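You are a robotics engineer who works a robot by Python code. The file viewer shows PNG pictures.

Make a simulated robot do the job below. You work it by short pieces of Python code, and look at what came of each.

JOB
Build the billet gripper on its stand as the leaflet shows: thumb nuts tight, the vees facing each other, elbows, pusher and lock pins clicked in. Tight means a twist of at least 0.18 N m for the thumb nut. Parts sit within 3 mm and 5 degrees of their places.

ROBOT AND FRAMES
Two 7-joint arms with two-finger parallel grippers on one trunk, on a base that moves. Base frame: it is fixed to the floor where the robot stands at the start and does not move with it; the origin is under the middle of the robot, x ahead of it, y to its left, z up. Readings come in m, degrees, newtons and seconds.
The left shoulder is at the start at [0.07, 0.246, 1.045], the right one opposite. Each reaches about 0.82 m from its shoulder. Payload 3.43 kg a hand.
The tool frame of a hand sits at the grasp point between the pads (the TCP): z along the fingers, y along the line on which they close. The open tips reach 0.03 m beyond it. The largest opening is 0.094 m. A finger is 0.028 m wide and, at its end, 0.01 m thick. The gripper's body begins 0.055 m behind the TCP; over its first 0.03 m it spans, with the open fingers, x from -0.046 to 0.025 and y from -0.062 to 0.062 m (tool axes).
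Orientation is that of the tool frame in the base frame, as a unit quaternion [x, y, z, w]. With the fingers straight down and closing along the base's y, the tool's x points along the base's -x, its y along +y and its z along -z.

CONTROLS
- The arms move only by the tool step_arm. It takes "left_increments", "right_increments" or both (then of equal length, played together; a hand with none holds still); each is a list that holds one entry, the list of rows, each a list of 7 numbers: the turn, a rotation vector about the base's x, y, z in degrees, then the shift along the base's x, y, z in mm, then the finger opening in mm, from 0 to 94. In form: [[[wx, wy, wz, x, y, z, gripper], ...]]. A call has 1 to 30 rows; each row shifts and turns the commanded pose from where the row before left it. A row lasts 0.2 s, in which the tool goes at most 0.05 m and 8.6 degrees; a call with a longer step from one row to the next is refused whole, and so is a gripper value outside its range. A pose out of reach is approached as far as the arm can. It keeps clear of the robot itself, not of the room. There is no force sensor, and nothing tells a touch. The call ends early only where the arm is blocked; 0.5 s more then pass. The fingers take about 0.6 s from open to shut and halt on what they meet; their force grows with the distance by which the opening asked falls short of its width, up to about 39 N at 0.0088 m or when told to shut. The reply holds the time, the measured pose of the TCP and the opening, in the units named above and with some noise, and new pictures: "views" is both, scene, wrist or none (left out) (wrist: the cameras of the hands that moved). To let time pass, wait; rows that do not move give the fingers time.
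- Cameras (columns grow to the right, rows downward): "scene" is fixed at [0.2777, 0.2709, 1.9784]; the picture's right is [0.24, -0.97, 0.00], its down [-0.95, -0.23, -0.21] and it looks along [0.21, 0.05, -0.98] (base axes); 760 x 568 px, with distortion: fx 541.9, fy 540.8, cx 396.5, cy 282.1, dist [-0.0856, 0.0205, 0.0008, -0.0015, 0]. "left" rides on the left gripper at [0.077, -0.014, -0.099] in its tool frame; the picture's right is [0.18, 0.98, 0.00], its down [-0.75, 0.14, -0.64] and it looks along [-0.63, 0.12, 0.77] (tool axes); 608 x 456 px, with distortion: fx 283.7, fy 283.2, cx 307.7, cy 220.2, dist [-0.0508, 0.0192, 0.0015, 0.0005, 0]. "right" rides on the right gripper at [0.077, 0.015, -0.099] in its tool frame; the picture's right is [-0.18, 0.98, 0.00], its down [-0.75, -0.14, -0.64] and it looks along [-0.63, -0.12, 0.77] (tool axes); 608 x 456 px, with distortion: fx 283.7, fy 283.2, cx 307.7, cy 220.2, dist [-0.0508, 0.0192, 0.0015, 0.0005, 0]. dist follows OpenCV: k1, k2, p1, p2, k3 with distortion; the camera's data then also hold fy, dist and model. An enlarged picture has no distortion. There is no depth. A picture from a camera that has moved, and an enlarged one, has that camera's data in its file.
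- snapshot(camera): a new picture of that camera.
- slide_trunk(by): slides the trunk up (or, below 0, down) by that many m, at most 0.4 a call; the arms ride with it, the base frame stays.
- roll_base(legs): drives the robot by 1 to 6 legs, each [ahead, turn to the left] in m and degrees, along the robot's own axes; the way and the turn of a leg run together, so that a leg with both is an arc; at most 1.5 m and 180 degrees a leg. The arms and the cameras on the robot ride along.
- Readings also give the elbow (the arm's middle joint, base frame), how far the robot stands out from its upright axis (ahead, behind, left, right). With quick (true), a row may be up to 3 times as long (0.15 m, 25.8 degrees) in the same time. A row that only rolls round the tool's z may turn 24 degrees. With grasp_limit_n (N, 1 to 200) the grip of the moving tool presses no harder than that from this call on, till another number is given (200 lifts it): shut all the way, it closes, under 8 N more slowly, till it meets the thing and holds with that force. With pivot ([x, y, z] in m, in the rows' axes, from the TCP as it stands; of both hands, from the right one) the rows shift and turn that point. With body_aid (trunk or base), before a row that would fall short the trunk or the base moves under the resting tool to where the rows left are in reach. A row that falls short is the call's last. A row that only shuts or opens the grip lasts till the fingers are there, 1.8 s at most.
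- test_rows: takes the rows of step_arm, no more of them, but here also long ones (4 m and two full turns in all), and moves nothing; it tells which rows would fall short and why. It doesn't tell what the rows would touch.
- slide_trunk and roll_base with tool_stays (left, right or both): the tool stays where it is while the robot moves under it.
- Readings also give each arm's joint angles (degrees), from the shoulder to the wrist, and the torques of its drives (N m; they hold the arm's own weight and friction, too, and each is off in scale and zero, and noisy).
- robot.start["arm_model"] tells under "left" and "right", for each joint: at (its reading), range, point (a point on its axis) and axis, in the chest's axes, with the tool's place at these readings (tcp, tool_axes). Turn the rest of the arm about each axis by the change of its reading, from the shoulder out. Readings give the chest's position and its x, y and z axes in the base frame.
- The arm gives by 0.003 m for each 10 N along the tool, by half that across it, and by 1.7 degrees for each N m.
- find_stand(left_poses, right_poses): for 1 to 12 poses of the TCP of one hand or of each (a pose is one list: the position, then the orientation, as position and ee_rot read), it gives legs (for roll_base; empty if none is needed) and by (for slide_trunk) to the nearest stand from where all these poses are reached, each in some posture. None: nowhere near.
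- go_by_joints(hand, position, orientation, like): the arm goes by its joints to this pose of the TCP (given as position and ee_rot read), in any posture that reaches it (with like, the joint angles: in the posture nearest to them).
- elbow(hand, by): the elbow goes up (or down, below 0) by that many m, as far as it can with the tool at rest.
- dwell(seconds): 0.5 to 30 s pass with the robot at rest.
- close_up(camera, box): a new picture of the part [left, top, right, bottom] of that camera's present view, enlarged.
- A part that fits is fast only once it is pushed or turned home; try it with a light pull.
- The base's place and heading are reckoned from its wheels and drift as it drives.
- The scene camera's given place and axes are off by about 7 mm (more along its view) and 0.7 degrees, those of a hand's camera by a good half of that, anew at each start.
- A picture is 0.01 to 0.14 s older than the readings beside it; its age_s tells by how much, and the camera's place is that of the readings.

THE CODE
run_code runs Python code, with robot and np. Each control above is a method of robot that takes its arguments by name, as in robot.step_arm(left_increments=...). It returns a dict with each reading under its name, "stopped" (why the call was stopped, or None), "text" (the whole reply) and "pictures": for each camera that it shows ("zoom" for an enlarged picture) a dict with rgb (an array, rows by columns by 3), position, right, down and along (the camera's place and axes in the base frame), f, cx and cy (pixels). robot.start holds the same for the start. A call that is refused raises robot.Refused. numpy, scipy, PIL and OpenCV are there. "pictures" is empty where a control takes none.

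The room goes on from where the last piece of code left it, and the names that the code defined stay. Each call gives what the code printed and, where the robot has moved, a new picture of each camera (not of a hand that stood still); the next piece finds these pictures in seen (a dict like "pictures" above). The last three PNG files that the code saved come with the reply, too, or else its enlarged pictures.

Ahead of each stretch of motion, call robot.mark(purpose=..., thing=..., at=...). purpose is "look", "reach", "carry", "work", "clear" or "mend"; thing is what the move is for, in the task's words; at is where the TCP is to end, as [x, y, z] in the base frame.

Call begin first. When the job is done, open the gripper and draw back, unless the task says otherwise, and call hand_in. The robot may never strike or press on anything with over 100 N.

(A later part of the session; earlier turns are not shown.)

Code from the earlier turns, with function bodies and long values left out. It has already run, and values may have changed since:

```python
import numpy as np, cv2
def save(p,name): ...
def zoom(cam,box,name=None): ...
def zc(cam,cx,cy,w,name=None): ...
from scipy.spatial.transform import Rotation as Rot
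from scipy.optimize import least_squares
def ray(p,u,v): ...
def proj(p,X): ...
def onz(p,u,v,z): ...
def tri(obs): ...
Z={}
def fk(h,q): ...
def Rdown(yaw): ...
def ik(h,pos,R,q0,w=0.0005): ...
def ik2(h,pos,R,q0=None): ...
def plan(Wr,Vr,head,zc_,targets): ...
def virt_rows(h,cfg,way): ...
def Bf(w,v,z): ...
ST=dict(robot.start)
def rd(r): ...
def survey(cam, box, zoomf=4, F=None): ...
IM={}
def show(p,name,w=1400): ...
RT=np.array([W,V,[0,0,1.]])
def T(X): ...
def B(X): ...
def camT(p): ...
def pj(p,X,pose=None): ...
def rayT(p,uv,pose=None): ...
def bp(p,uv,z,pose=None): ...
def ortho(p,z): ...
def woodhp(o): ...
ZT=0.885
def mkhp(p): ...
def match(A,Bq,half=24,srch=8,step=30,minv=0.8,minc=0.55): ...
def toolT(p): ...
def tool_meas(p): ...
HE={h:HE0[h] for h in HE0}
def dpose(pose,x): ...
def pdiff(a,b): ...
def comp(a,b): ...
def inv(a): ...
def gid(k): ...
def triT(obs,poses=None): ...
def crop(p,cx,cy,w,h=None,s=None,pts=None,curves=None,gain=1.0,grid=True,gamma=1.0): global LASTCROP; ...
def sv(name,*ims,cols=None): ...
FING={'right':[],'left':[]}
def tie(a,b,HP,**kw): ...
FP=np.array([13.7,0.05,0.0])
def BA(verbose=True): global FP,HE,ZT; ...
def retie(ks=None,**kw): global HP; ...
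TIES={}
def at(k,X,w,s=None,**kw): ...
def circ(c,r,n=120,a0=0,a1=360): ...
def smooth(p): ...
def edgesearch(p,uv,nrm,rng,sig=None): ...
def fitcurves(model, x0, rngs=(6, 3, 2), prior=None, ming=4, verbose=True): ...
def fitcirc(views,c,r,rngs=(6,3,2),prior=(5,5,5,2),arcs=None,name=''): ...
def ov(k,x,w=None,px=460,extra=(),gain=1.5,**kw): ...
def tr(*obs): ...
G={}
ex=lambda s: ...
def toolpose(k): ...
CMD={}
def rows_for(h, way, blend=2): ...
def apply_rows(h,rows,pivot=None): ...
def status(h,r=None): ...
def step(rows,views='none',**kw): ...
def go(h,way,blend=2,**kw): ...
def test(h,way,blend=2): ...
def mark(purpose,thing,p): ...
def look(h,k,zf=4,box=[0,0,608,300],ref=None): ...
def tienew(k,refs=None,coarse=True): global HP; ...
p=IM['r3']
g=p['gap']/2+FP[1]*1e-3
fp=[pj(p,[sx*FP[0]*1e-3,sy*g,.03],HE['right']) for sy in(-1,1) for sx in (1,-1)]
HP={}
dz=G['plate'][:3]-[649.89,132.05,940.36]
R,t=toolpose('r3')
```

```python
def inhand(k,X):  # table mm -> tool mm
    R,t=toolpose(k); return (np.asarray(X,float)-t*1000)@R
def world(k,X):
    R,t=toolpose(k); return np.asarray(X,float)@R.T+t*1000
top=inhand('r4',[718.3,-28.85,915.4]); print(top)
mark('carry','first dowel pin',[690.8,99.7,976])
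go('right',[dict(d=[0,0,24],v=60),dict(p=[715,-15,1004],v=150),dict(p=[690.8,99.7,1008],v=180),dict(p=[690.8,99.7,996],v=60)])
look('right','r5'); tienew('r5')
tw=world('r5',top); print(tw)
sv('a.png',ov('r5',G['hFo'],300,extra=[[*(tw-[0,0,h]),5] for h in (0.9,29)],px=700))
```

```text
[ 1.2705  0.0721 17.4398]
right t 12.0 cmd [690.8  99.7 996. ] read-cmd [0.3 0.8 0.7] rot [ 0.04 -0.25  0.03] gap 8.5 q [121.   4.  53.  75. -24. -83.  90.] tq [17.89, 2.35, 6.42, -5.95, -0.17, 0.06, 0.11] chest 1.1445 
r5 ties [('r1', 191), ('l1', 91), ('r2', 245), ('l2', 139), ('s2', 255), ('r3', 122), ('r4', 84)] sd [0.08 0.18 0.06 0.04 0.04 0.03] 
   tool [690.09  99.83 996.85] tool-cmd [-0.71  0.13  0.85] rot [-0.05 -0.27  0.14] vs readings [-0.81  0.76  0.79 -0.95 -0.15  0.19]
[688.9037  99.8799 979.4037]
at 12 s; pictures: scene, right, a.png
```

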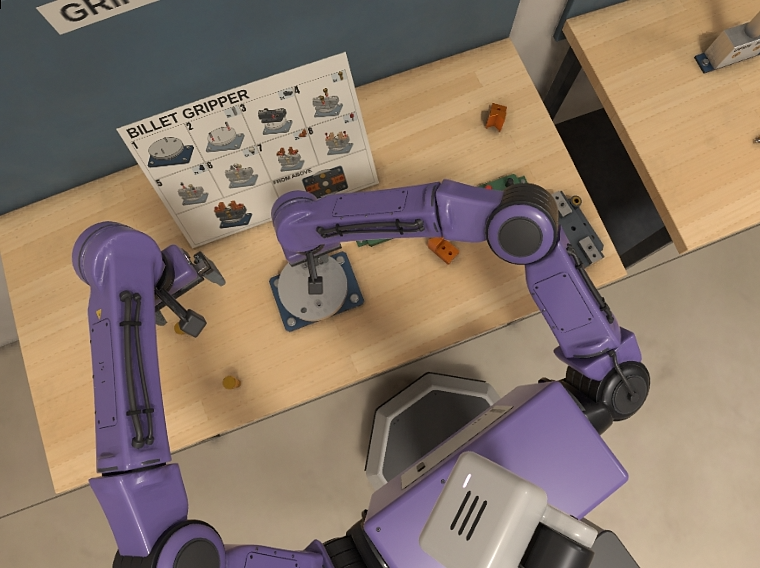

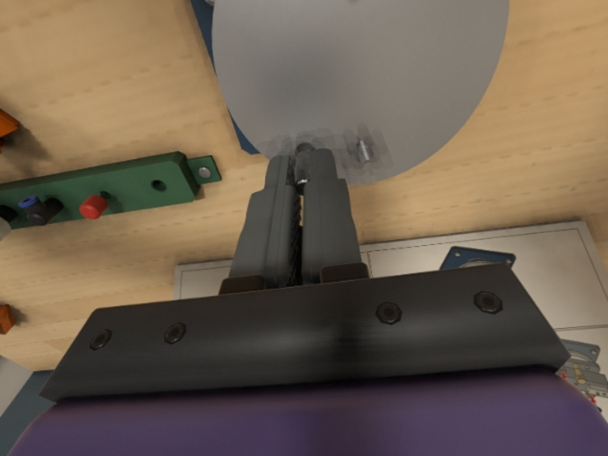

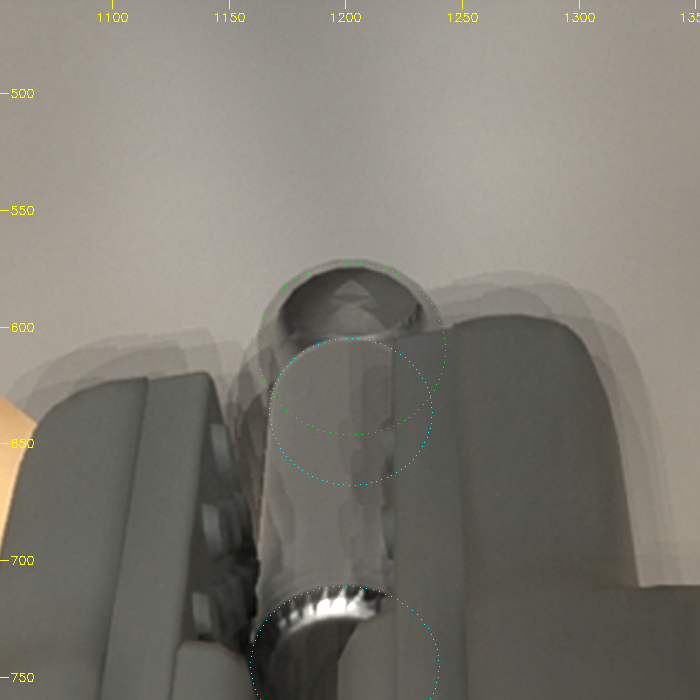

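```python
go('right',[dict(p=[691.1,99.5,987],v=35),dict(p=[691.1,99.5,977],v=20)],blend=1)
look('right','r6',box=[0,0,608,228]); tienew('r6')
tw=world('r6',top); print(tw)
sv('a.png',ov('r6',G['hFo'],300,extra=[[*(tw-[0,0,h]),5] for h in (0.9,)],px=700))
```

```text
right t 13.4 cmd [691.1  99.5 977. ] read-cmd [ 0.7 -0.8  1.3] rot [ 0.04 -0.25  0.25] gap 8.5 q [120.   4.  51.  75. -26. -80.  89.] tq [17.86, 2.67, 5.16, -5.55, -0.39, -0.34, 0.2] chest 1.1444 
r6 ties [('r1', 62), ('l1', 60), ('r2', 98), ('l2', 75), ('s2', 118), ('r3', 32), ('r4', 30), ('r5', 133)] sd [0.21 0.31 0.09 0.06 0.07 0.04] 
   tool [690.85  99.15 978.14] tool-cmd [-0.25 -0.35  1.14] rot [ 0.15 -0.29  0.18] vs readings [ 1.51  0.23 -1.27 -0.67 -0.07 -0.34]
[689.6654  99.269  960.6901]
at 13 s; pictures: scene, right, a.png
```

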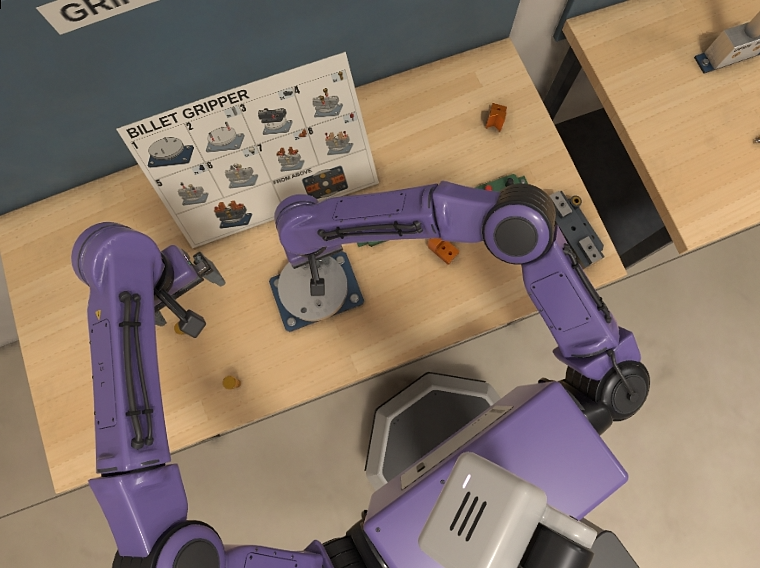

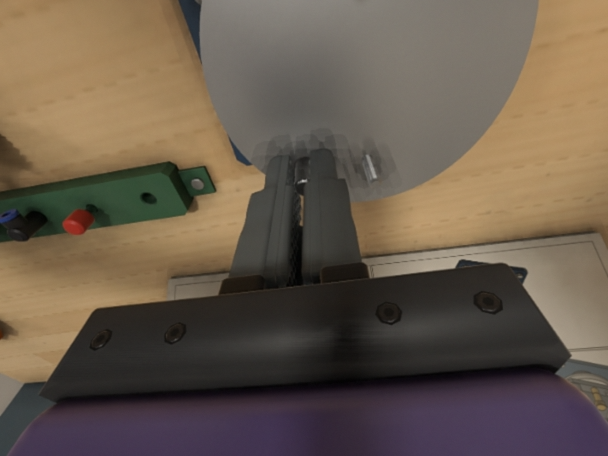

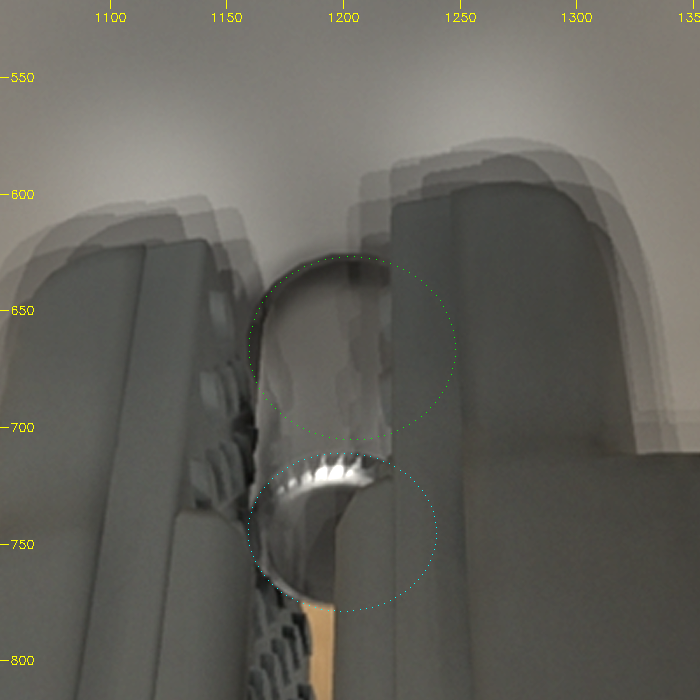

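```python
def px(k,u,v,sc=1400/2392): return (k,u/sc,v/sc)
d2=tr(px('r2',527,380),px('r3',43,464))
G['d2']=fitcirc(['r2','r3'],d2-[0,0,0.7],5.0,rngs=(3,2,1.5),name='d2')
G['rh5']=fitcirc(['r2','r3'],G['d2'][:3]-[0,0,17],6.45,rngs=(4,2),name='rh5')
G['rh1b']=fitcirc(['r5','r6'],G['rh1'][:3],6.45,rngs=(4,2),name='rh1b')
sv('a.png',ov('r2',G['d2'],120,extra=[G['rh5']]),ov('r3',G['d2'],250,extra=[G['rh5']]),ov('r5',G['rh1b'],150))
```

```text
tri [ 715.48 -227.41  915.17] [0.41 0.41]
d2   fit [ 715.85 -228.16  914.74    4.98] n 119 med 0.4 inl 0.66
rh5   fit [ 715.94 -228.48  897.45    6.49] n 103 med 0.18 inl 0.9
rh1b   fit [717.72 -28.35 897.9    6.37] n 86 med 0.17 inl 0.81
at 13 s; pictures: a.png
```

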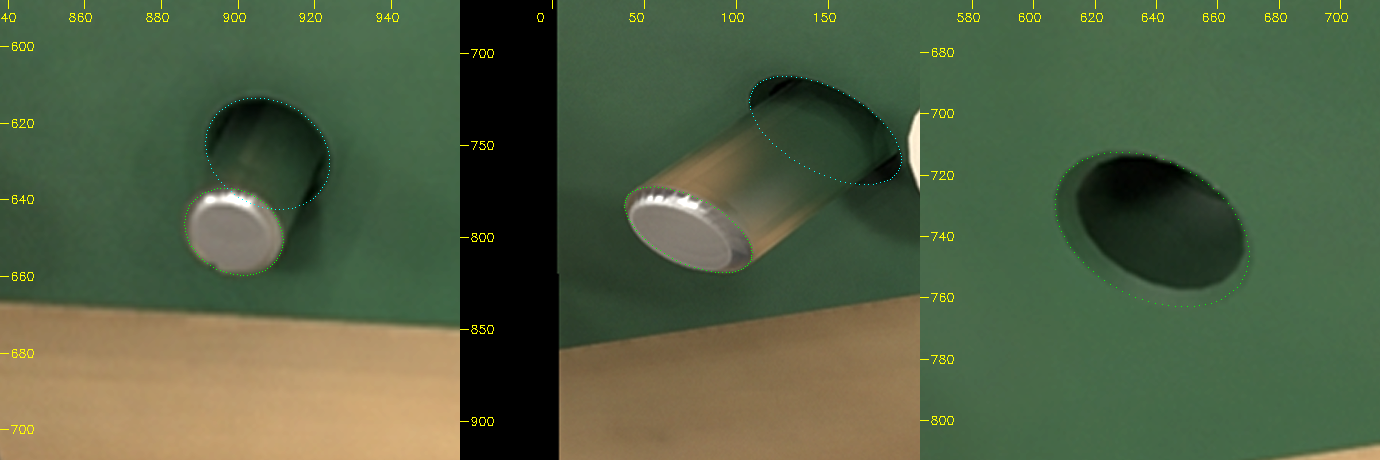

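```python
mark('clear','first dowel pin',[691,99.5,1005])
step({'right':[[0,0,0,0,0,0,22]]})
mark('reach','second dowel pin',[715.9,-228.4,933])
go('right',[dict(d=[0,0,30],v=110),dict(p=[714,-205,1000],v=230),dict(p=[715.7,-228.3,975],v=130),dict(p=[715.7,-228.3,933],v=70)])
look('right','r7'); tienew('r7')
G['d2']=fitcirc(['r2','r3','r7'],G['d2'][:3],5.0,rngs=(4,2,1.5),name='d2')
print(inhand('r7',G['d2'][:3]))
sv('a.png',ov('r7',G['d2'],300,extra=[G['rh5']],px=700))
```

```text
right t 14.2 cmd [691.1  99.5 977. ] read-cmd [-0.5 -2.3  0.4] rot [ 0.15 -0.29  0.14] gap 22.2 q [120.   4.  51.  75. -26. -80.  89.] tq [18.11, 2.82, 6.32, -6.24, -0.13, 0.04, 0.12] chest 1.1444 
right t 17.6 cmd [ 715.7 -228.3  933. ] read-cmd [-0.8  0.1  0.7] rot [ 0.08 -0.14  0.14] gap 22.2 q [133.  56.  33. 106. -50. -79.  70.] tq [13.42, -5.34, 8.43, -3.75, -0.18, 0.07, 0.11] chest 1.1444 
r7 ties [('r1', 139), ('r2', 146), ('l2', 9), ('s2', 80), ('r3', 12), ('r4', 21), ('r5', 44)] sd [0.15 0.35 0.16 0.06 0.06 0.05] 
   tool [ 714.56 -227.9   934.08] tool-cmd [-1.14  0.4   1.08] rot [ 0.1  -0.31  0.14] vs readings [ 0.85 -1.62 -0.77 -0.12 -0.11  0.78]
d2   fit [ 715.83 -228.39  914.45    5.01] n 175 med 0.25 inl 0.75
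[-1.1656 -0.5256 19.6277]
at 18 s; pictures: scene, right, a.png
```

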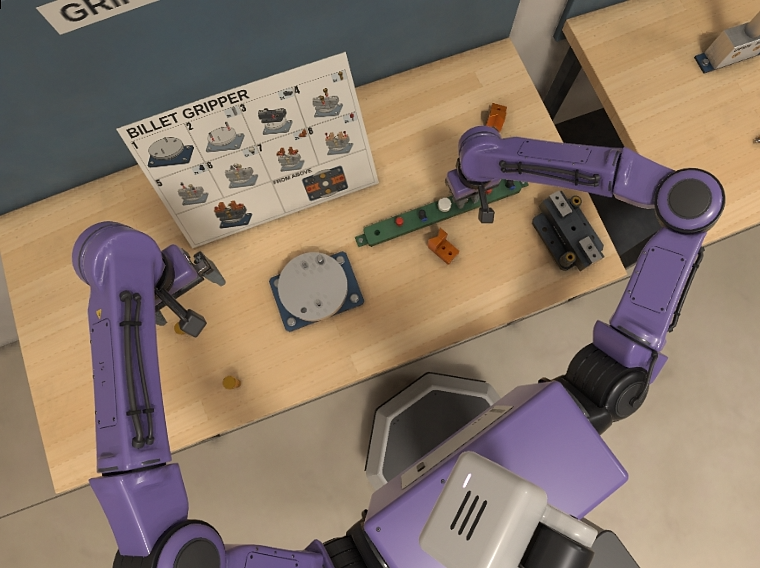

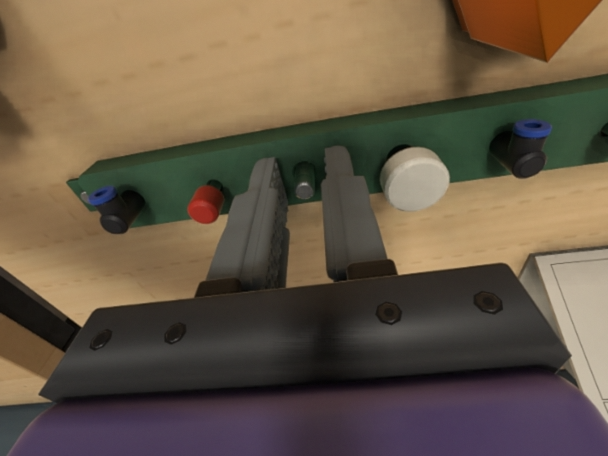

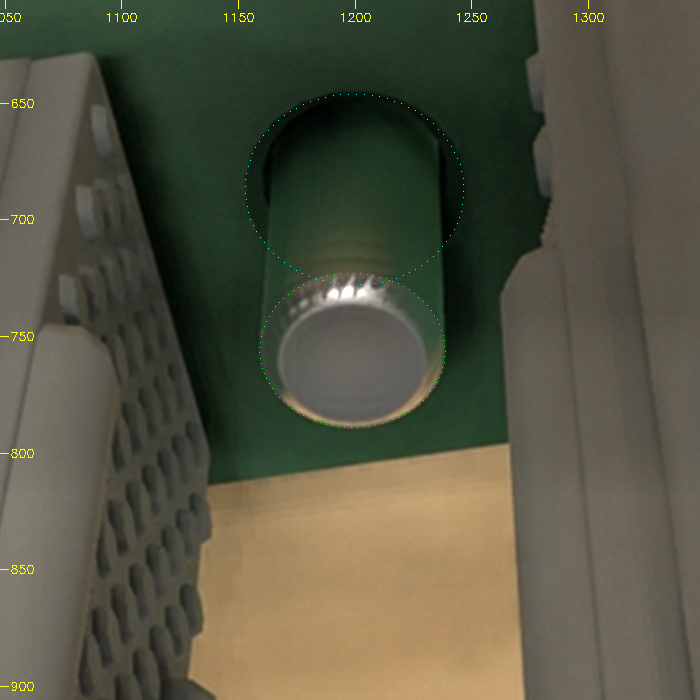

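```python
nA=tr(px('l1',882,383),px('l2',850,306),('s0_nuts',*pj(IM['s0_nuts'],bp(IM['s2'],pj(IM['s2'],bp({**Z['s_nuts'],'pose':IM['s2']['pose']},[202,100],0.93)),0.93))))
IM['s0_n2']={**Z['s_nuts'],'pose':IM['s2']['pose'],'cam':'scene','notie':True}
G['nA']=fitcirc(['l1','l2','s0_n2'],nA,12.6,rngs=(4,2.5),name='nA')
nB=bp(IM['s0_n2'],[534,470],G['nA'][2]*1e-3)*1000
G['nB']=fitcirc(['l1','l2','s0_n2'],nB,G['nA'][3],rngs=(4,2.5),prior=(5,5,0.05,0.05),name='nB')
ex=lambda x:[[*x[:2],ZT*1000,8.5],[*x[:2],x[2]-10,x[3]]]
sv('a.png',*[ov(k,G['nA'],w,extra=ex(G['nA'])) for k,w in [('l1',260),('l2',200),('s0_n2',220)]],*[ov(k,G['nB'],w,extra=ex(G['nB'])) for k,w in [('l1',260),('l2',200),('s0_n2',220)]],cols=3)
```

```text
tri [669.98 405.12 925.83] [0.08 0.14 0.14]
nA   fit [668.56 403.35 931.6   12.61] n 174 med 0.36 inl 0.83
nB   fit [532.45 346.22 931.61  12.61] n 117 med 0.5 inl 0.68
at 18 s; pictures: a.png
```

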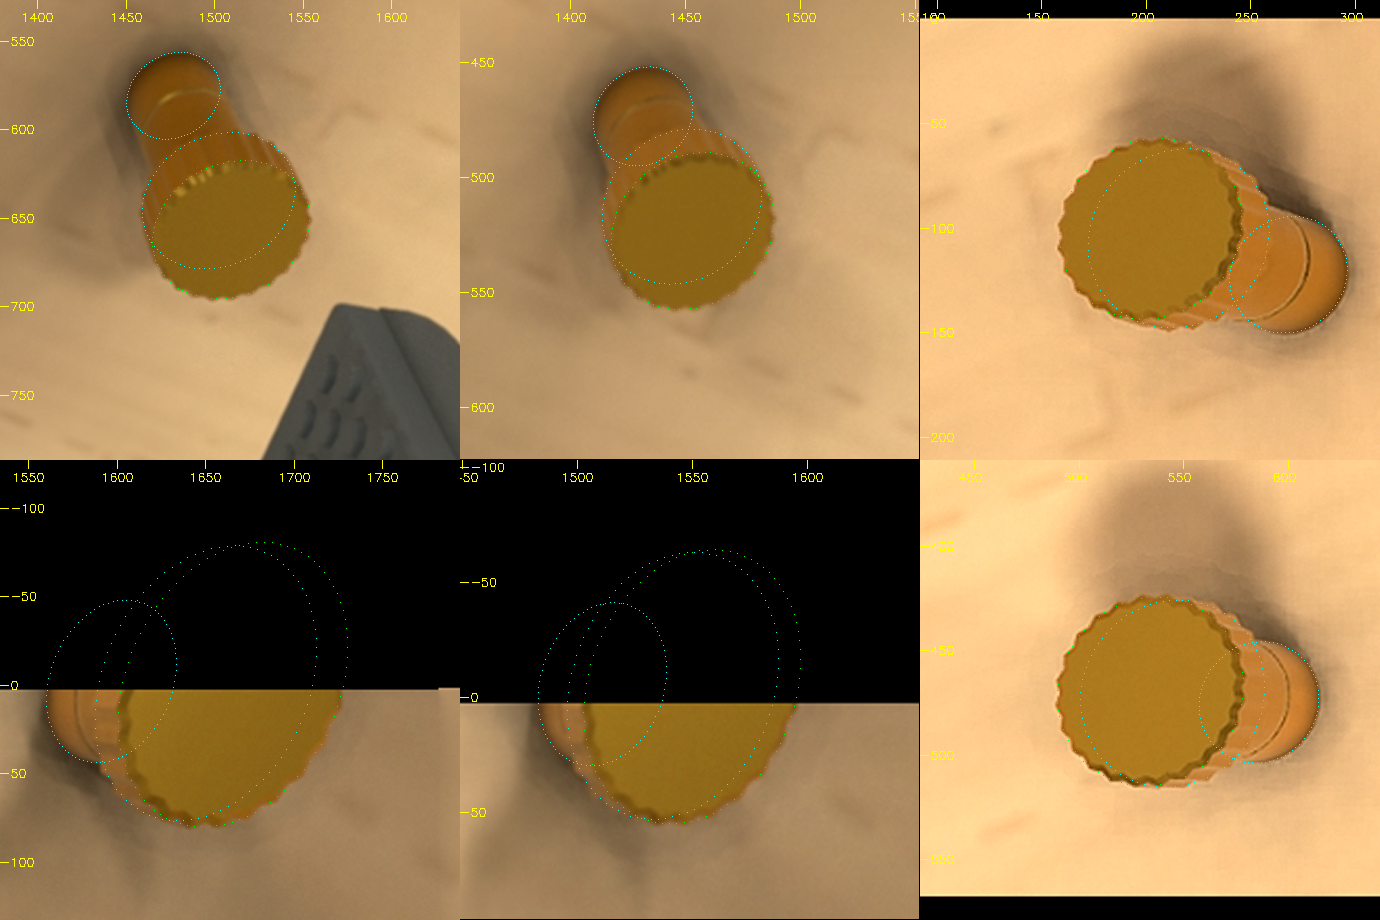

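```python
step({'right':[[0,0,0,0,0,0,0]]})
look('right','r8',box=[0,0,608,228]); tienew('r8')
top=inhand('r8',[715.85,-228.3,915.4]); print(top); top[1]=0.07
wl=[dict(p=[668.5,395,1130],yaw=45,g=70),dict(p=[668.5,403.3,1000],yaw=100,g=44,v=150)]
test('left',wl)
tx=610.36+top[0]
wr=[dict(d=[0,0,24],v=60),dict(p=[705,-190,1022],v=180),dict(p=[tx+0.3,160,1026],v=230),dict(p=[tx+0.3,164.6,1012],v=80),dict(p=[tx+0.3,164.6,993],v=50)]
test('right',wr)
```

```text
right t 18.2 cmd [ 715.7 -228.3  933. ] read-cmd [-0.6 -0.1  0.2] rot [ 0.08 -0.14  0.14] gap 8.2 q [133.  56.  33. 106. -50. -79.  70.] tq [13.83, -5.63, 8.58, -3.74, -0.09, -0.01, 0.16] chest 1.1444 
r8 ties [('r1', 59), ('r2', 59), ('s2', 13), ('r5', 13), ('r7', 56)] sd [0.25 0.8  0.18 0.12 0.07 0.08] 
   tool [ 714.74 -228.13  933.54] tool-cmd [-0.96  0.17  0.54] rot [ 0.13 -0.26  0.14] vs readings [ 1.29 -0.8  -0.83 -0.12 -0.11  0.76]
[-1.0311 -0.2106 18.1476]
14 every row is in reach
17 every row is in reach
at 18 s; pictures: scene, right, 238_zoom.png, 239_zoom.png, 240_zoom.png
```

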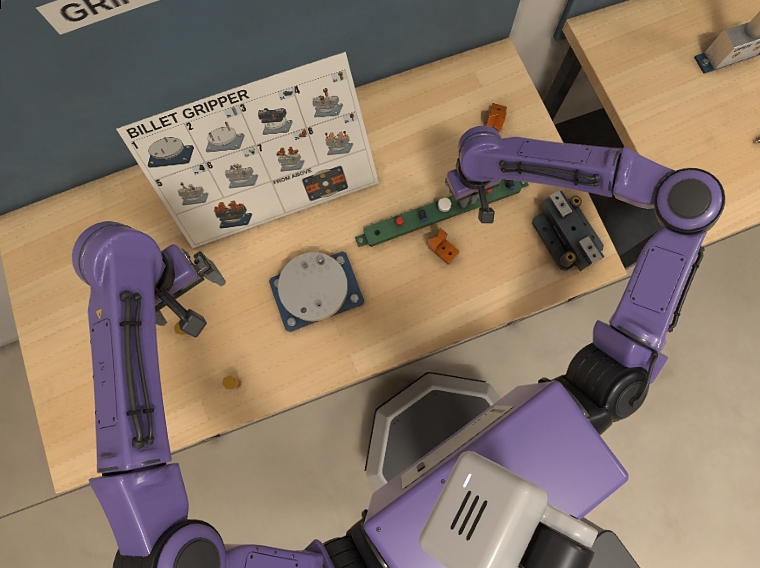

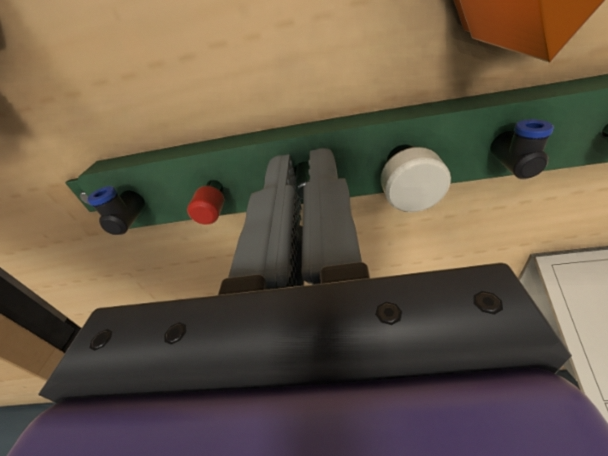

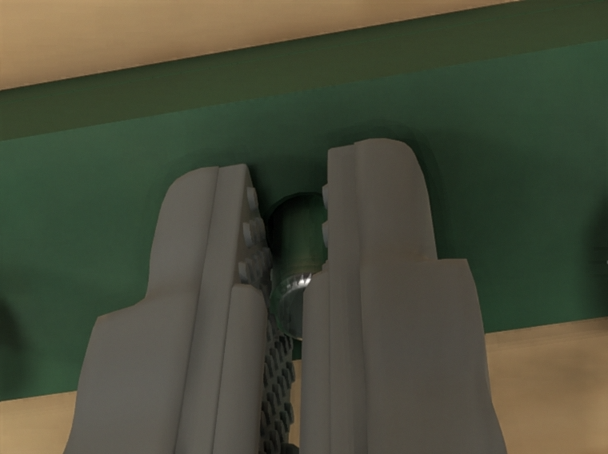

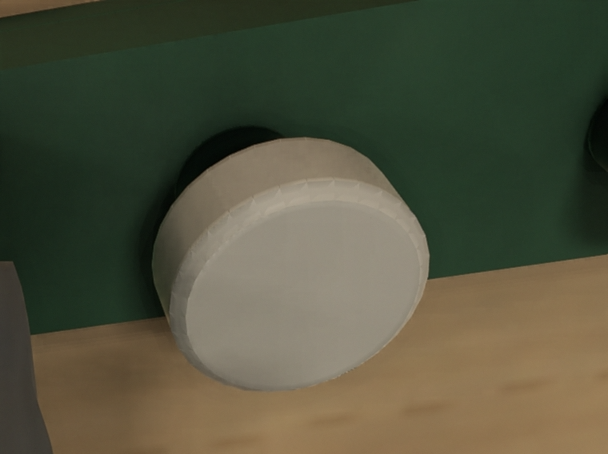

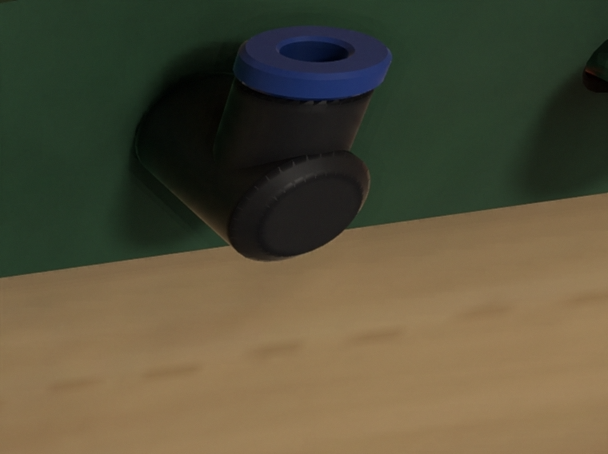

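```python
mark('carry','second dowel pin',[tx,164.6,978])
step({'right':rows_for('right',wr),'left':rows_for('left',wl)})
look('right','r9'); tienew('r9')
look('left','l3'); tienew('l3')
tw=world('r9',top); print(tw, G['hNo'])
sv('a.png',ov('r9',G['hNo'],300,extra=[[*(tw-[0,0,h]),5] for h in (0.9,29)],px=700))
```

```text
right t 22.0 cmd [609.6 164.6 993. ] read-cmd [-1.  -0.5 -0.2] rot [ 0.19 -0.18  0.14] gap 8.2 q [124.  -6.  56.  78. -23. -80. 100.] tq [16.1, 5.23, 6.1, -6.2, -0.17, 0.08, 0.13] chest 1.1444 
left t 22.0 cmd [ 668.5  403.3 1000. ] read-cmd [-0.7 -0.4 -0. ] rot [-0.03 -0.16 -0.1 ] gap 44.3 q [136.  15.   9.  77.   0. -72. 112.] tq [17.25, -1.03, 1.56, -7.63, 0.28, -0.03, 0.14] chest 1.1444 
r9 ties [('r1', 181), ('l1', 239), ('r2', 351), ('l2', 250), ('s2', 305), ('r3', 29), ('r4', 26), ('r5', 143), ('r6', 107), ('r7', 6), ('r8', 6)] sd [0.07 0.11 0.06 0.02 0.03 0.03] 
   tool [608.2  164.32 993.72] tool-cmd [-1.43 -0.28  0.72] rot [ 0.07 -0.3   0.15] vs readings [-1.17 -1.34  0.16  0.09  0.1   0.75]
l3 ties [('l1', 258), ('r2', 82), ('l2', 287), ('s2', 131), ('r9', 91)] sd [0.21 0.13 0.09 0.04 0.05 0.03] 
   tool [ 667.12  402.91 1000.7 ] tool-cmd [-1.38 -0.39  0.7 ] rot [ 0.08 -0.02 -0.13] vs readings [ 1.34  1.66  0.44 -0.84 -0.05  0.29]
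[609.3253 164.4163 975.5738] [610.3617 164.6372 940.4466   6.1023]
at 22 s; pictures: scene, right, left, a.png
```

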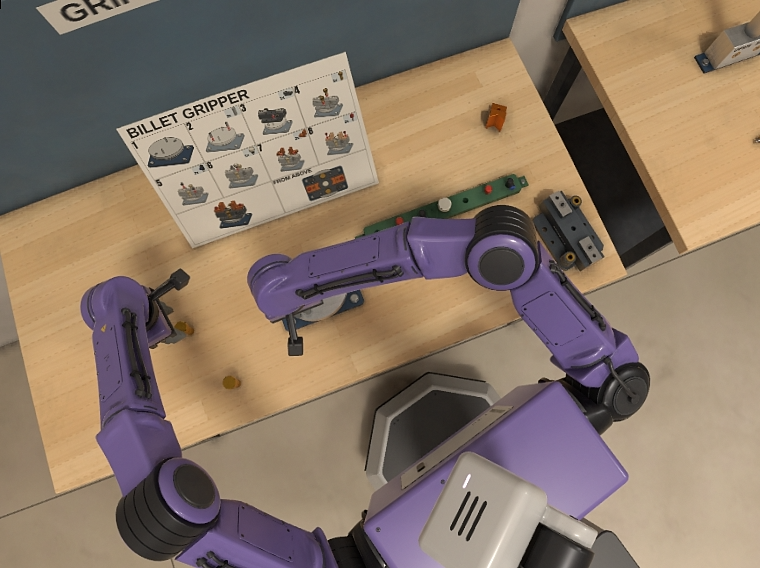

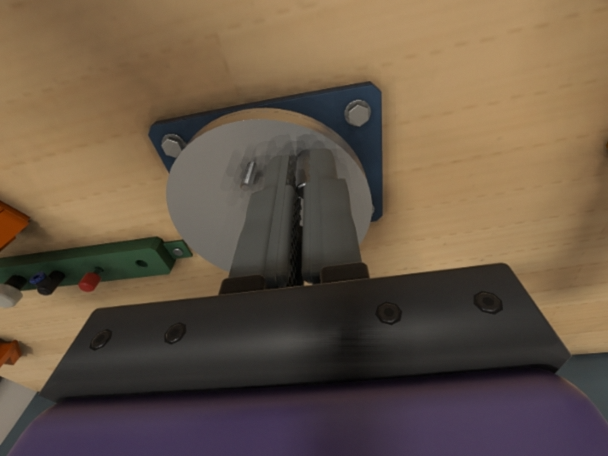

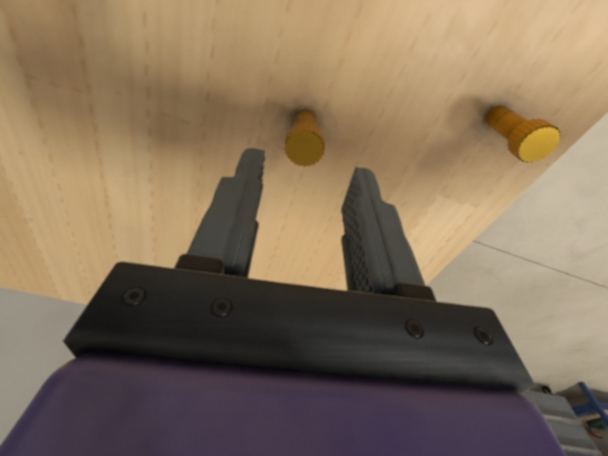

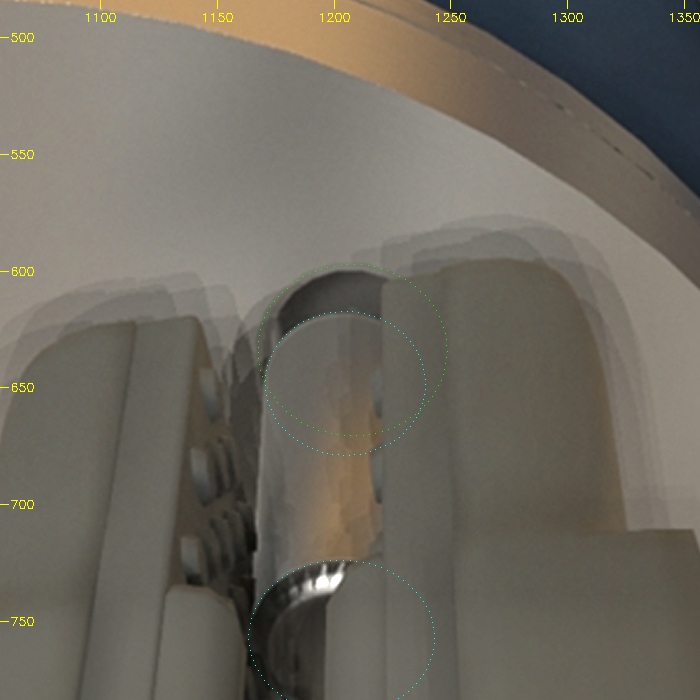

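```python
go('right',[dict(d=[0.8,0.3,-4],v=25),dict(d=[0,0,-11.8],v=20)],blend=1)
look('right','r10',box=[0,0,608,228]); tienew('r10')
tw=world('r10',top); print(tw)
sv('a.png',ov('r10',G['hNo'],300,extra=[[*(tw-[0,0,h]),5] for h in (0.9,)],px=700))
IM['s3_body']=survey('scene',[505,170,635,290],6); IM['s3_body'].update(pose=IM['s2']['pose'],notie=True)
IM['s3_rack']=survey('scene',[400,160,540,275],6); IM['s3_rack'].update(pose=IM['s2']['pose'],notie=True)
sv('b.png',crop(IM['r2'],300,250,600,500,s=1.2,gain=2,gamma=0.8),crop(IM['r1'],300,350,600,700,s=1,gain=2,gamma=0.8))
sv('c.png',crop(IM['s0_body'],380,284,760,568,s=1.6,gain=1.6,gamma=0.8))
```

```text
right t 23.3 cmd [610.4 164.9 977.2] read-cmd [-0.5 -1.   1.4] rot [ 0.08 -0.14  0.14] gap 8.2 q [123.  -6.  55.  77. -24. -78.  99.] tq [16.13, 4.09, 6.2, -6.94, -0.28, 0.37, 0.2] chest 1.1454 
r10 ties [('r1', 88), ('l1', 104), ('r2', 188), ('l2', 97), ('s2', 218), ('r5', 49), ('r6', 39), ('r9', 229), ('l3', 33)] sd [0.12 0.28 0.07 0.05 0.04 0.04] 
   tool [609.3  164.84 978.66] tool-cmd [-1.13 -0.06  1.46] rot [-0.05 -0.26  0.17] vs readings [-0.57 -1.5   0.27 -0.47  0.78 -0.1 ]
[610.413  164.8955 960.5169]
Traceback (most recent call last):
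  File "code34", line 8, in <module>
    sv('b.png',crop(IM['r2'],300,250,600,500,s=1.2,gain=2,gamma=0.8),crop(IM['r1'],300,350,600,700,s=1,gain=2,gamma=0.8))
                                                                     ~~~~^^^^^^^^^^^^^^^^^^^^^^^^^^^^^^^^^^^^^^^^^^^^^^^
  File "code18", line 6, in crop
    im=cv2.warpAffine(p['rgb'],M,(int(w*s),int(h*s)),flags=cv2.INTER_CUBIC)
cv2.error: OpenCV(4.12.0) /io/opencv/modules/imgproc/src/imgwarp.cpp:2729: error: (-215:Assertion failed) (M0.type() == CV_32F || M0.type() == CV_64F) && M0.rows == 2 && M0.cols == 3 in function 'warpAffine'
at 23 s; pictures: scene, right, a.png
```

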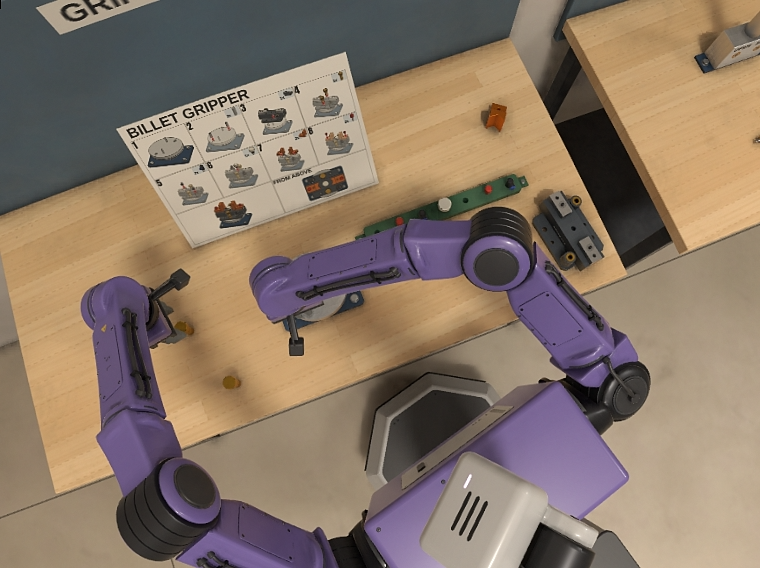

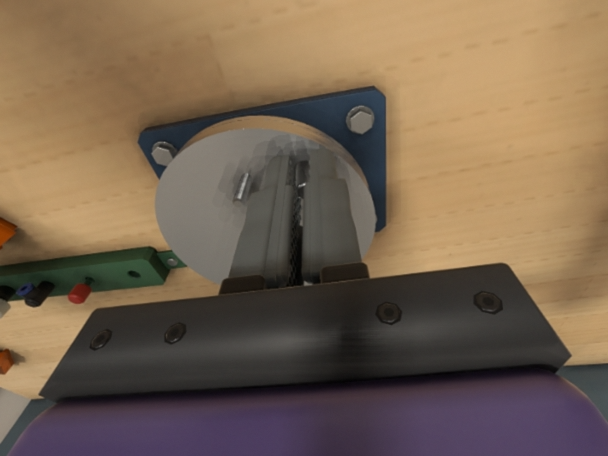

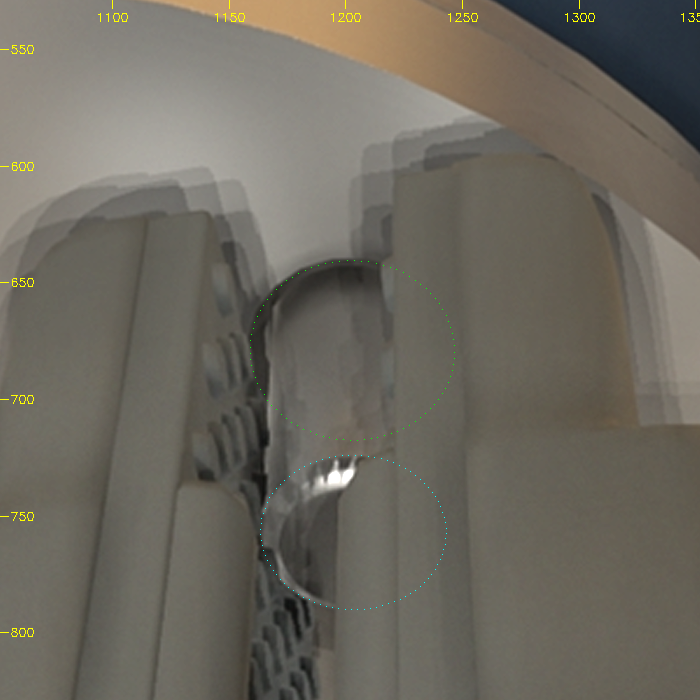

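```python
sv('b.png',crop(IM['r2'],300,250,600,500,s=1.2,gain=2,gamma=0.8),crop(IM['r1'],300,350,600,700,s=1.0,gain=2,gamma=0.8))
sv('c.png',crop(IM['s0_body'],380,284,760,568,s=1.6,gain=1.6,gamma=0.8))
```

```text
at 23 s; pictures: b.png, c.png
```

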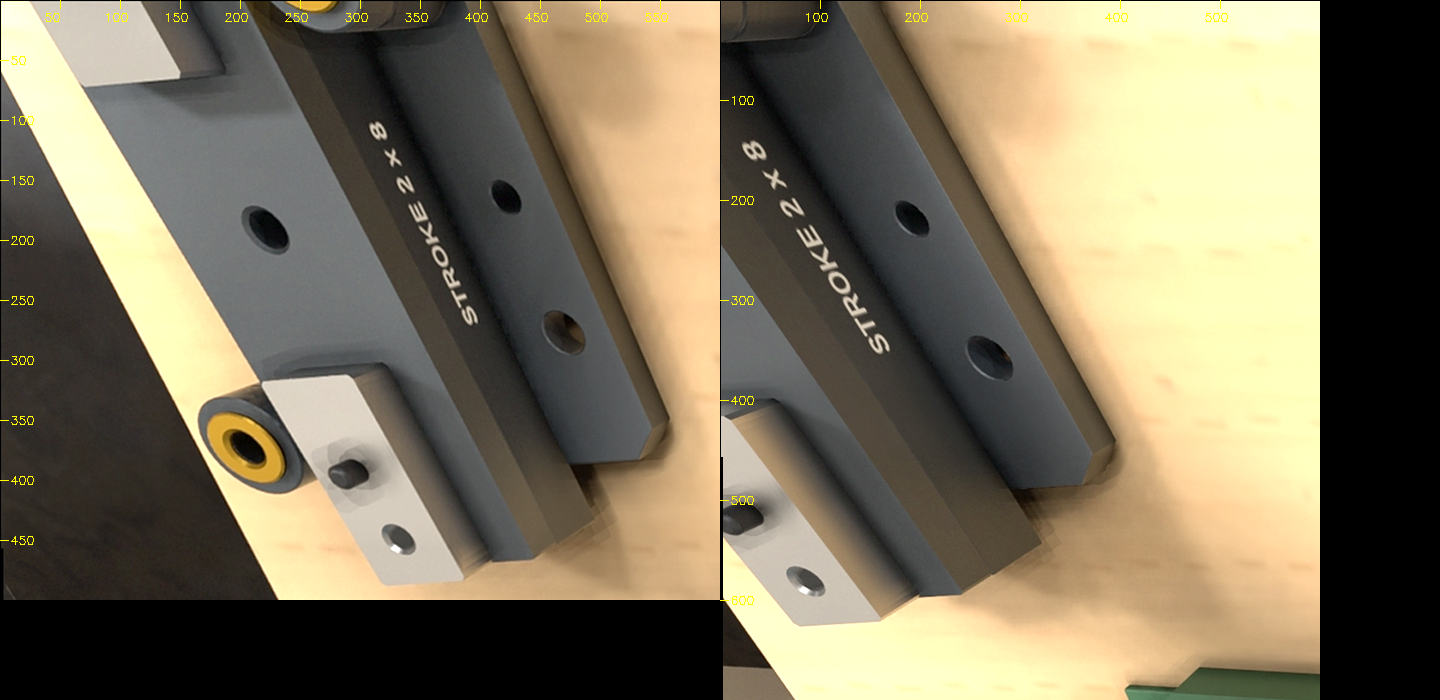

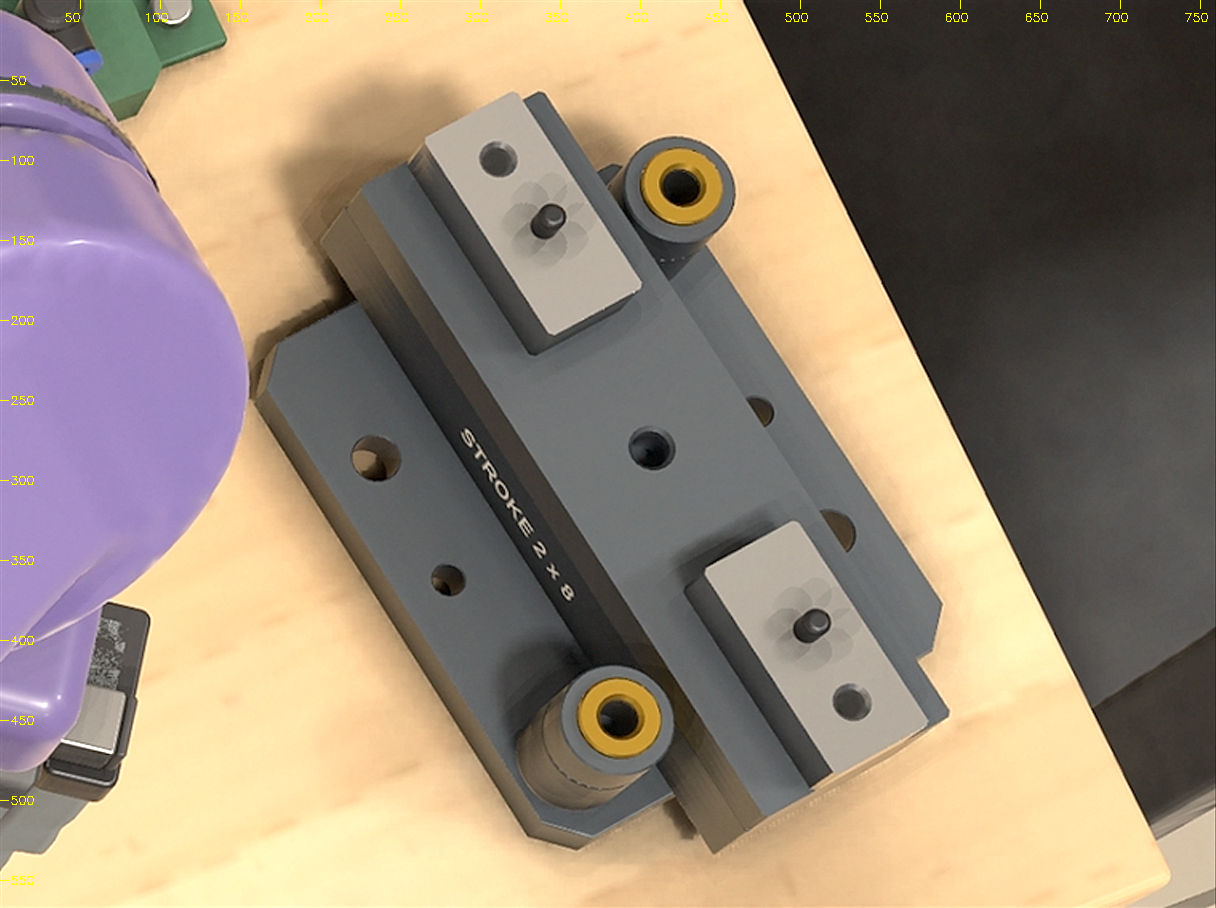

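```python
sb=lambda u,v:('s0_body',u/1.6,v/1.6); b2=lambda u,v:('r2',u/1.2,v/1.2); b1=lambda u,v:('r1',u-720,v)
F={}
F['ctr']=tr(sb(652,447),b2(266,229)); F['chole']=tr(sb(498,158),b2(399,539),b1(805,581)); F['cpin']=tr(sb(552,215),b2(340,475))
F['dh']=tr(sb(376,458),b2(563,332),b1(990,357)); F['sh']=tr(sb(448,580),b2(506,197),b1(912,217)); F['port']=tr(sb(682,186),b2(246,447))
F['barcorner']=tr(sb(362,185),b2(531,560),b1(961,595)); F['barlow']=tr(sb(320,242),b2(593,507),b1(1042,541))
F['car1']=tr(sb(425,139),b2(462,580),b1(881,620)); F['car2']=tr(sb(515,91),b2(384,585),b1(797,626)); F['car3']=tr(sb(552,336),b2(352,375)); F['car4']=tr(sb(642,288),b2(261,380))
F['fl1']=tr(sb(264,394),b2(654,425),b1(1092,452))
ch2=bp(IM['s0_body'],[852/1.6,702/1.6],F['chole'][2]*1e-3)*1000; print(ch2)
ax=(F['chole']-ch2); ax/=np.linalg.norm(ax); ay=np.array([-ax[1],ax[0],0]); c0=(F['chole']+ch2)/2; print(c0,np.degrees(np.arctan2(ax[1],ax[0])))
for k,v in F.items(): print(k,np.round([(v-c0)@ax,(v-c0)@ay,v[2]-ZT*1000],1))
```

```text
tri [ 569.97 -405.42  924.69] [0.07 0.04]
tri [ 639.28 -395.84  940.18] [0.09 0.15 0.11]
tri [ 621.42 -398.87  945.77] [0.26 0.15]
tri [ 596.69 -361.53  890.86] [0.07 0.08 0.05]
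tri [ 564.74 -364.34  890.9 ] [0.04 0.17 0.15]
tri [ 622.24 -437.84  924.74] [0.02 0.01]
tri [ 648.43 -371.61  926.16] [0.18 0.16 0.12]
tri [ 645.81 -369.77  893.2 ] [0.99 1.7  1.14]
tri [ 649.69 -383.38  939.84] [0.24 0.28 0.17]
tri [ 652.4  -405.91  940.09] [0.23 0.12 0.06]
tri [ 598.87 -390.41  937.64] [0.17 0.1 ]
tri [ 600.93 -412.51  939.54] [0.01 0.01]
tri [ 619.08 -342.49  894.65] [0.27 0.21 0.15]
[ 500.3254 -413.4597  940.1798]
[ 569.8043 -404.6476  940.1798] 7.228331234291762
ctr [ 0.1 -0.8 44.2]
chole [70.   0.  59.7]
cpin [51.9 -0.8 65.3]
dh [32.1 39.4 10.4]
sh [ 0.  40.6 10.4]
port [ 47.8 -39.5  44.3]
barcorner [82.2 22.9 45.7]
barlow [79.8 25.  12.7]
car1 [81.9 11.  59.4]
car2 [ 81.8 -11.6  59.6]
car3 [30.6 10.5 57.2]
car4 [ 29.9 -11.7  59.1]
fl1 [56.7 55.5 14.2]
at 23 s; pictures: none, as the robot has not moved
```

```python
def testlong(h,way):
    c=CMD[h]; p=c['p'];R=c['R'];rows=[]
    for w in way:
        p1=np.array(w.get('p',p),float)+np.array(w.get('d',[0,0,0])); R1=w.get('R',Rdown(w['yaw']) if 'yaw' in w else R)
        rv=Rot.from_matrix(R1@R.T).as_rotvec(degrees=True) if 'turn' not in w else np.array([0,0,w['turn']])
        if 'turn' in w: R1=Rot.from_rotvec(rv,degrees=True).as_matrix()@R
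        rows.append([*map(float,B(rv)),*map(float,B(p1-p)),40]); p,R=p1,R1
    print(robot.test_rows(**{h+'_increments':[rows]})['text'])
w1=[dict(d=[0,0,34],v=110),dict(p=[600,-130,1030],v=230,g=50),dict(p=[570,-395,1025],yaw=7.2,g=70,v=230),dict(p=[569.9,-405,998],v=100)]
w2=[dict(p=[569.9,-405,934]),dict(p=[569.9,-405,1040]),dict(p=[610,-130,1060],yaw=48),dict(p=[650,132,1050],yaw=89.3),dict(p=[650,132,994])]
testlong('right',w1+w2)
def predict(h,way,q0=None):
    q=np.array(ST[h+'_joint angles']) if q0 is None else q0; ch=np.array(ST['chest position']); A=np.array(ST['chest axes'])
    c=CMD[h]; p=c['p'];R=c['R']
    for w in way:
        p=np.array(w.get('p',p),float)+np.array(w.get('d',[0,0,0])); R=w.get('R',Rdown(w['yaw']) if 'yaw' in w else R)
        q,e=ik2(h,A@(B(p*1e-3)-ch),A@RT.T@R,q); print(p,q.round(),round(e,4),T(fk(h,q)[2][3]@A+ch))
predict('right',w1+w2)
```

```text
every row is in reach
[ 610.4289  164.9    1011.2   ] [116.  -1.  68.  76. -32. -92. 110.] 0.0 [ 0.5398 -0.158   1.2607]
[ 600. -130. 1030.] [ 126.   60.   65.  125.  -39. -104.  108.] 0.0 [ 0.4862 -0.4456  1.2349]
[ 570. -395. 1025.] [  97.  112.   98.  129.  -37. -128.   70.] 0.0 [ 0.2773 -0.5416  1.1402]
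[ 569.9 -405.   998. ] [  91.  114.   97.  129.  -45. -119.   62.] 0.0 [ 0.2656 -0.5409  1.1469]
[ 569.9 -405.   934. ] [  89.  115.   87.  130.  -59. -105.   55.] 0.0 [ 0.2635 -0.5407  1.1453]
[ 569.9 -405.  1040. ] [  88.  113.  107.  128.  -35. -127.   68.] 0.0 [ 0.2716 -0.5411  1.1574]
[ 610. -130. 1060.] [ 116.   60.   80.  122.  -34. -116.   65.] 0.0 [ 0.4957 -0.4438  1.2153]
[ 650.  132. 1050.] [ 111.    7.   79.   74.  -34. -106.   23.] 0.0 [ 0.5569 -0.1906  1.2427]
[650. 132. 994.] [107.   7.  74.  77. -40. -98.  20.] 0.0 [ 0.5625 -0.1896  1.2247]
at 23 s; pictures: scene
```

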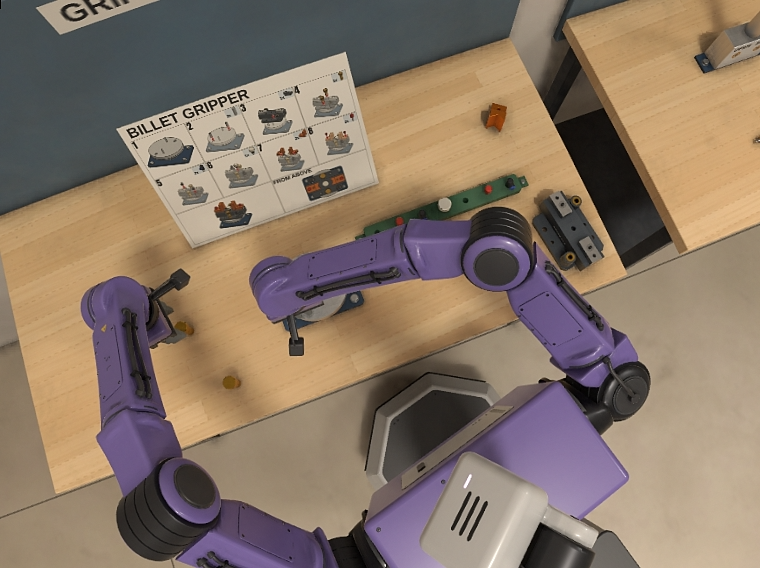

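```python
mark('clear','second dowel pin',[610.4,164.9,1011])
step({'right':[[0,0,0,0,0,0,22]]})
mark('reach','gripper body',[569.9,-405,935])
w1=[dict(d=[0,0,34],v=110),dict(p=[620,-130,1025],v=220,g=50,yaw=3),dict(p=[572,-395,1020],yaw=7.2,g=70,v=170),dict(p=[569.9,-405,995],v=100)]
go('right',w1)
look('right','r11'); tienew('r11'); show(IM['r11'],'a.png')
IM['s4_stand']=survey('scene',[255,240,380,335],6); IM['s4_stand'].update(pose=IM['s2']['pose'],notie=True); show(IM['s4_stand'],'b.png',800)
```

```text
right t 24.1 cmd [610.4 164.9 977.2] read-cmd [-0.3  1.  -1.2] rot [-0.14 -0.08  0.14] gap 22.2 q [122.  -7.  55.  77. -24. -78.  99.] tq [17.11, 4.95, 6.33, -6.03, -0.13, 0.07, 0.16] chest 1.1454 
right t 28.4 cmd [ 569.9 -405.   995. ] read-cmd [-0.7 -0.7  0.9] rot [-0.08  0.14 -0.03] gap 69.5 q [ 131.  117.   67.  130.  -36. -146.   81.] tq [3.29, -7.01, 8.13, -0.43, -0.14, 0.06, 0.12] chest 1.1454 
r11 ties [('r1', 118), ('r2', 120), ('s2', 34), ('r5', 9), ('r7', 41), ('r8', 17)] sd [0.16 0.23 0.18 0.06 0.09 0.06] 
   tool [ 568.51 -405.13  997.17] tool-cmd [-1.39 -0.13  2.17] rot [-0.12  0.08 -0.04] vs readings [ 0.38 -1.1   0.08 -0.62  0.14  0.76]
at 29 s; pictures: scene, right, a.png, b.png
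```

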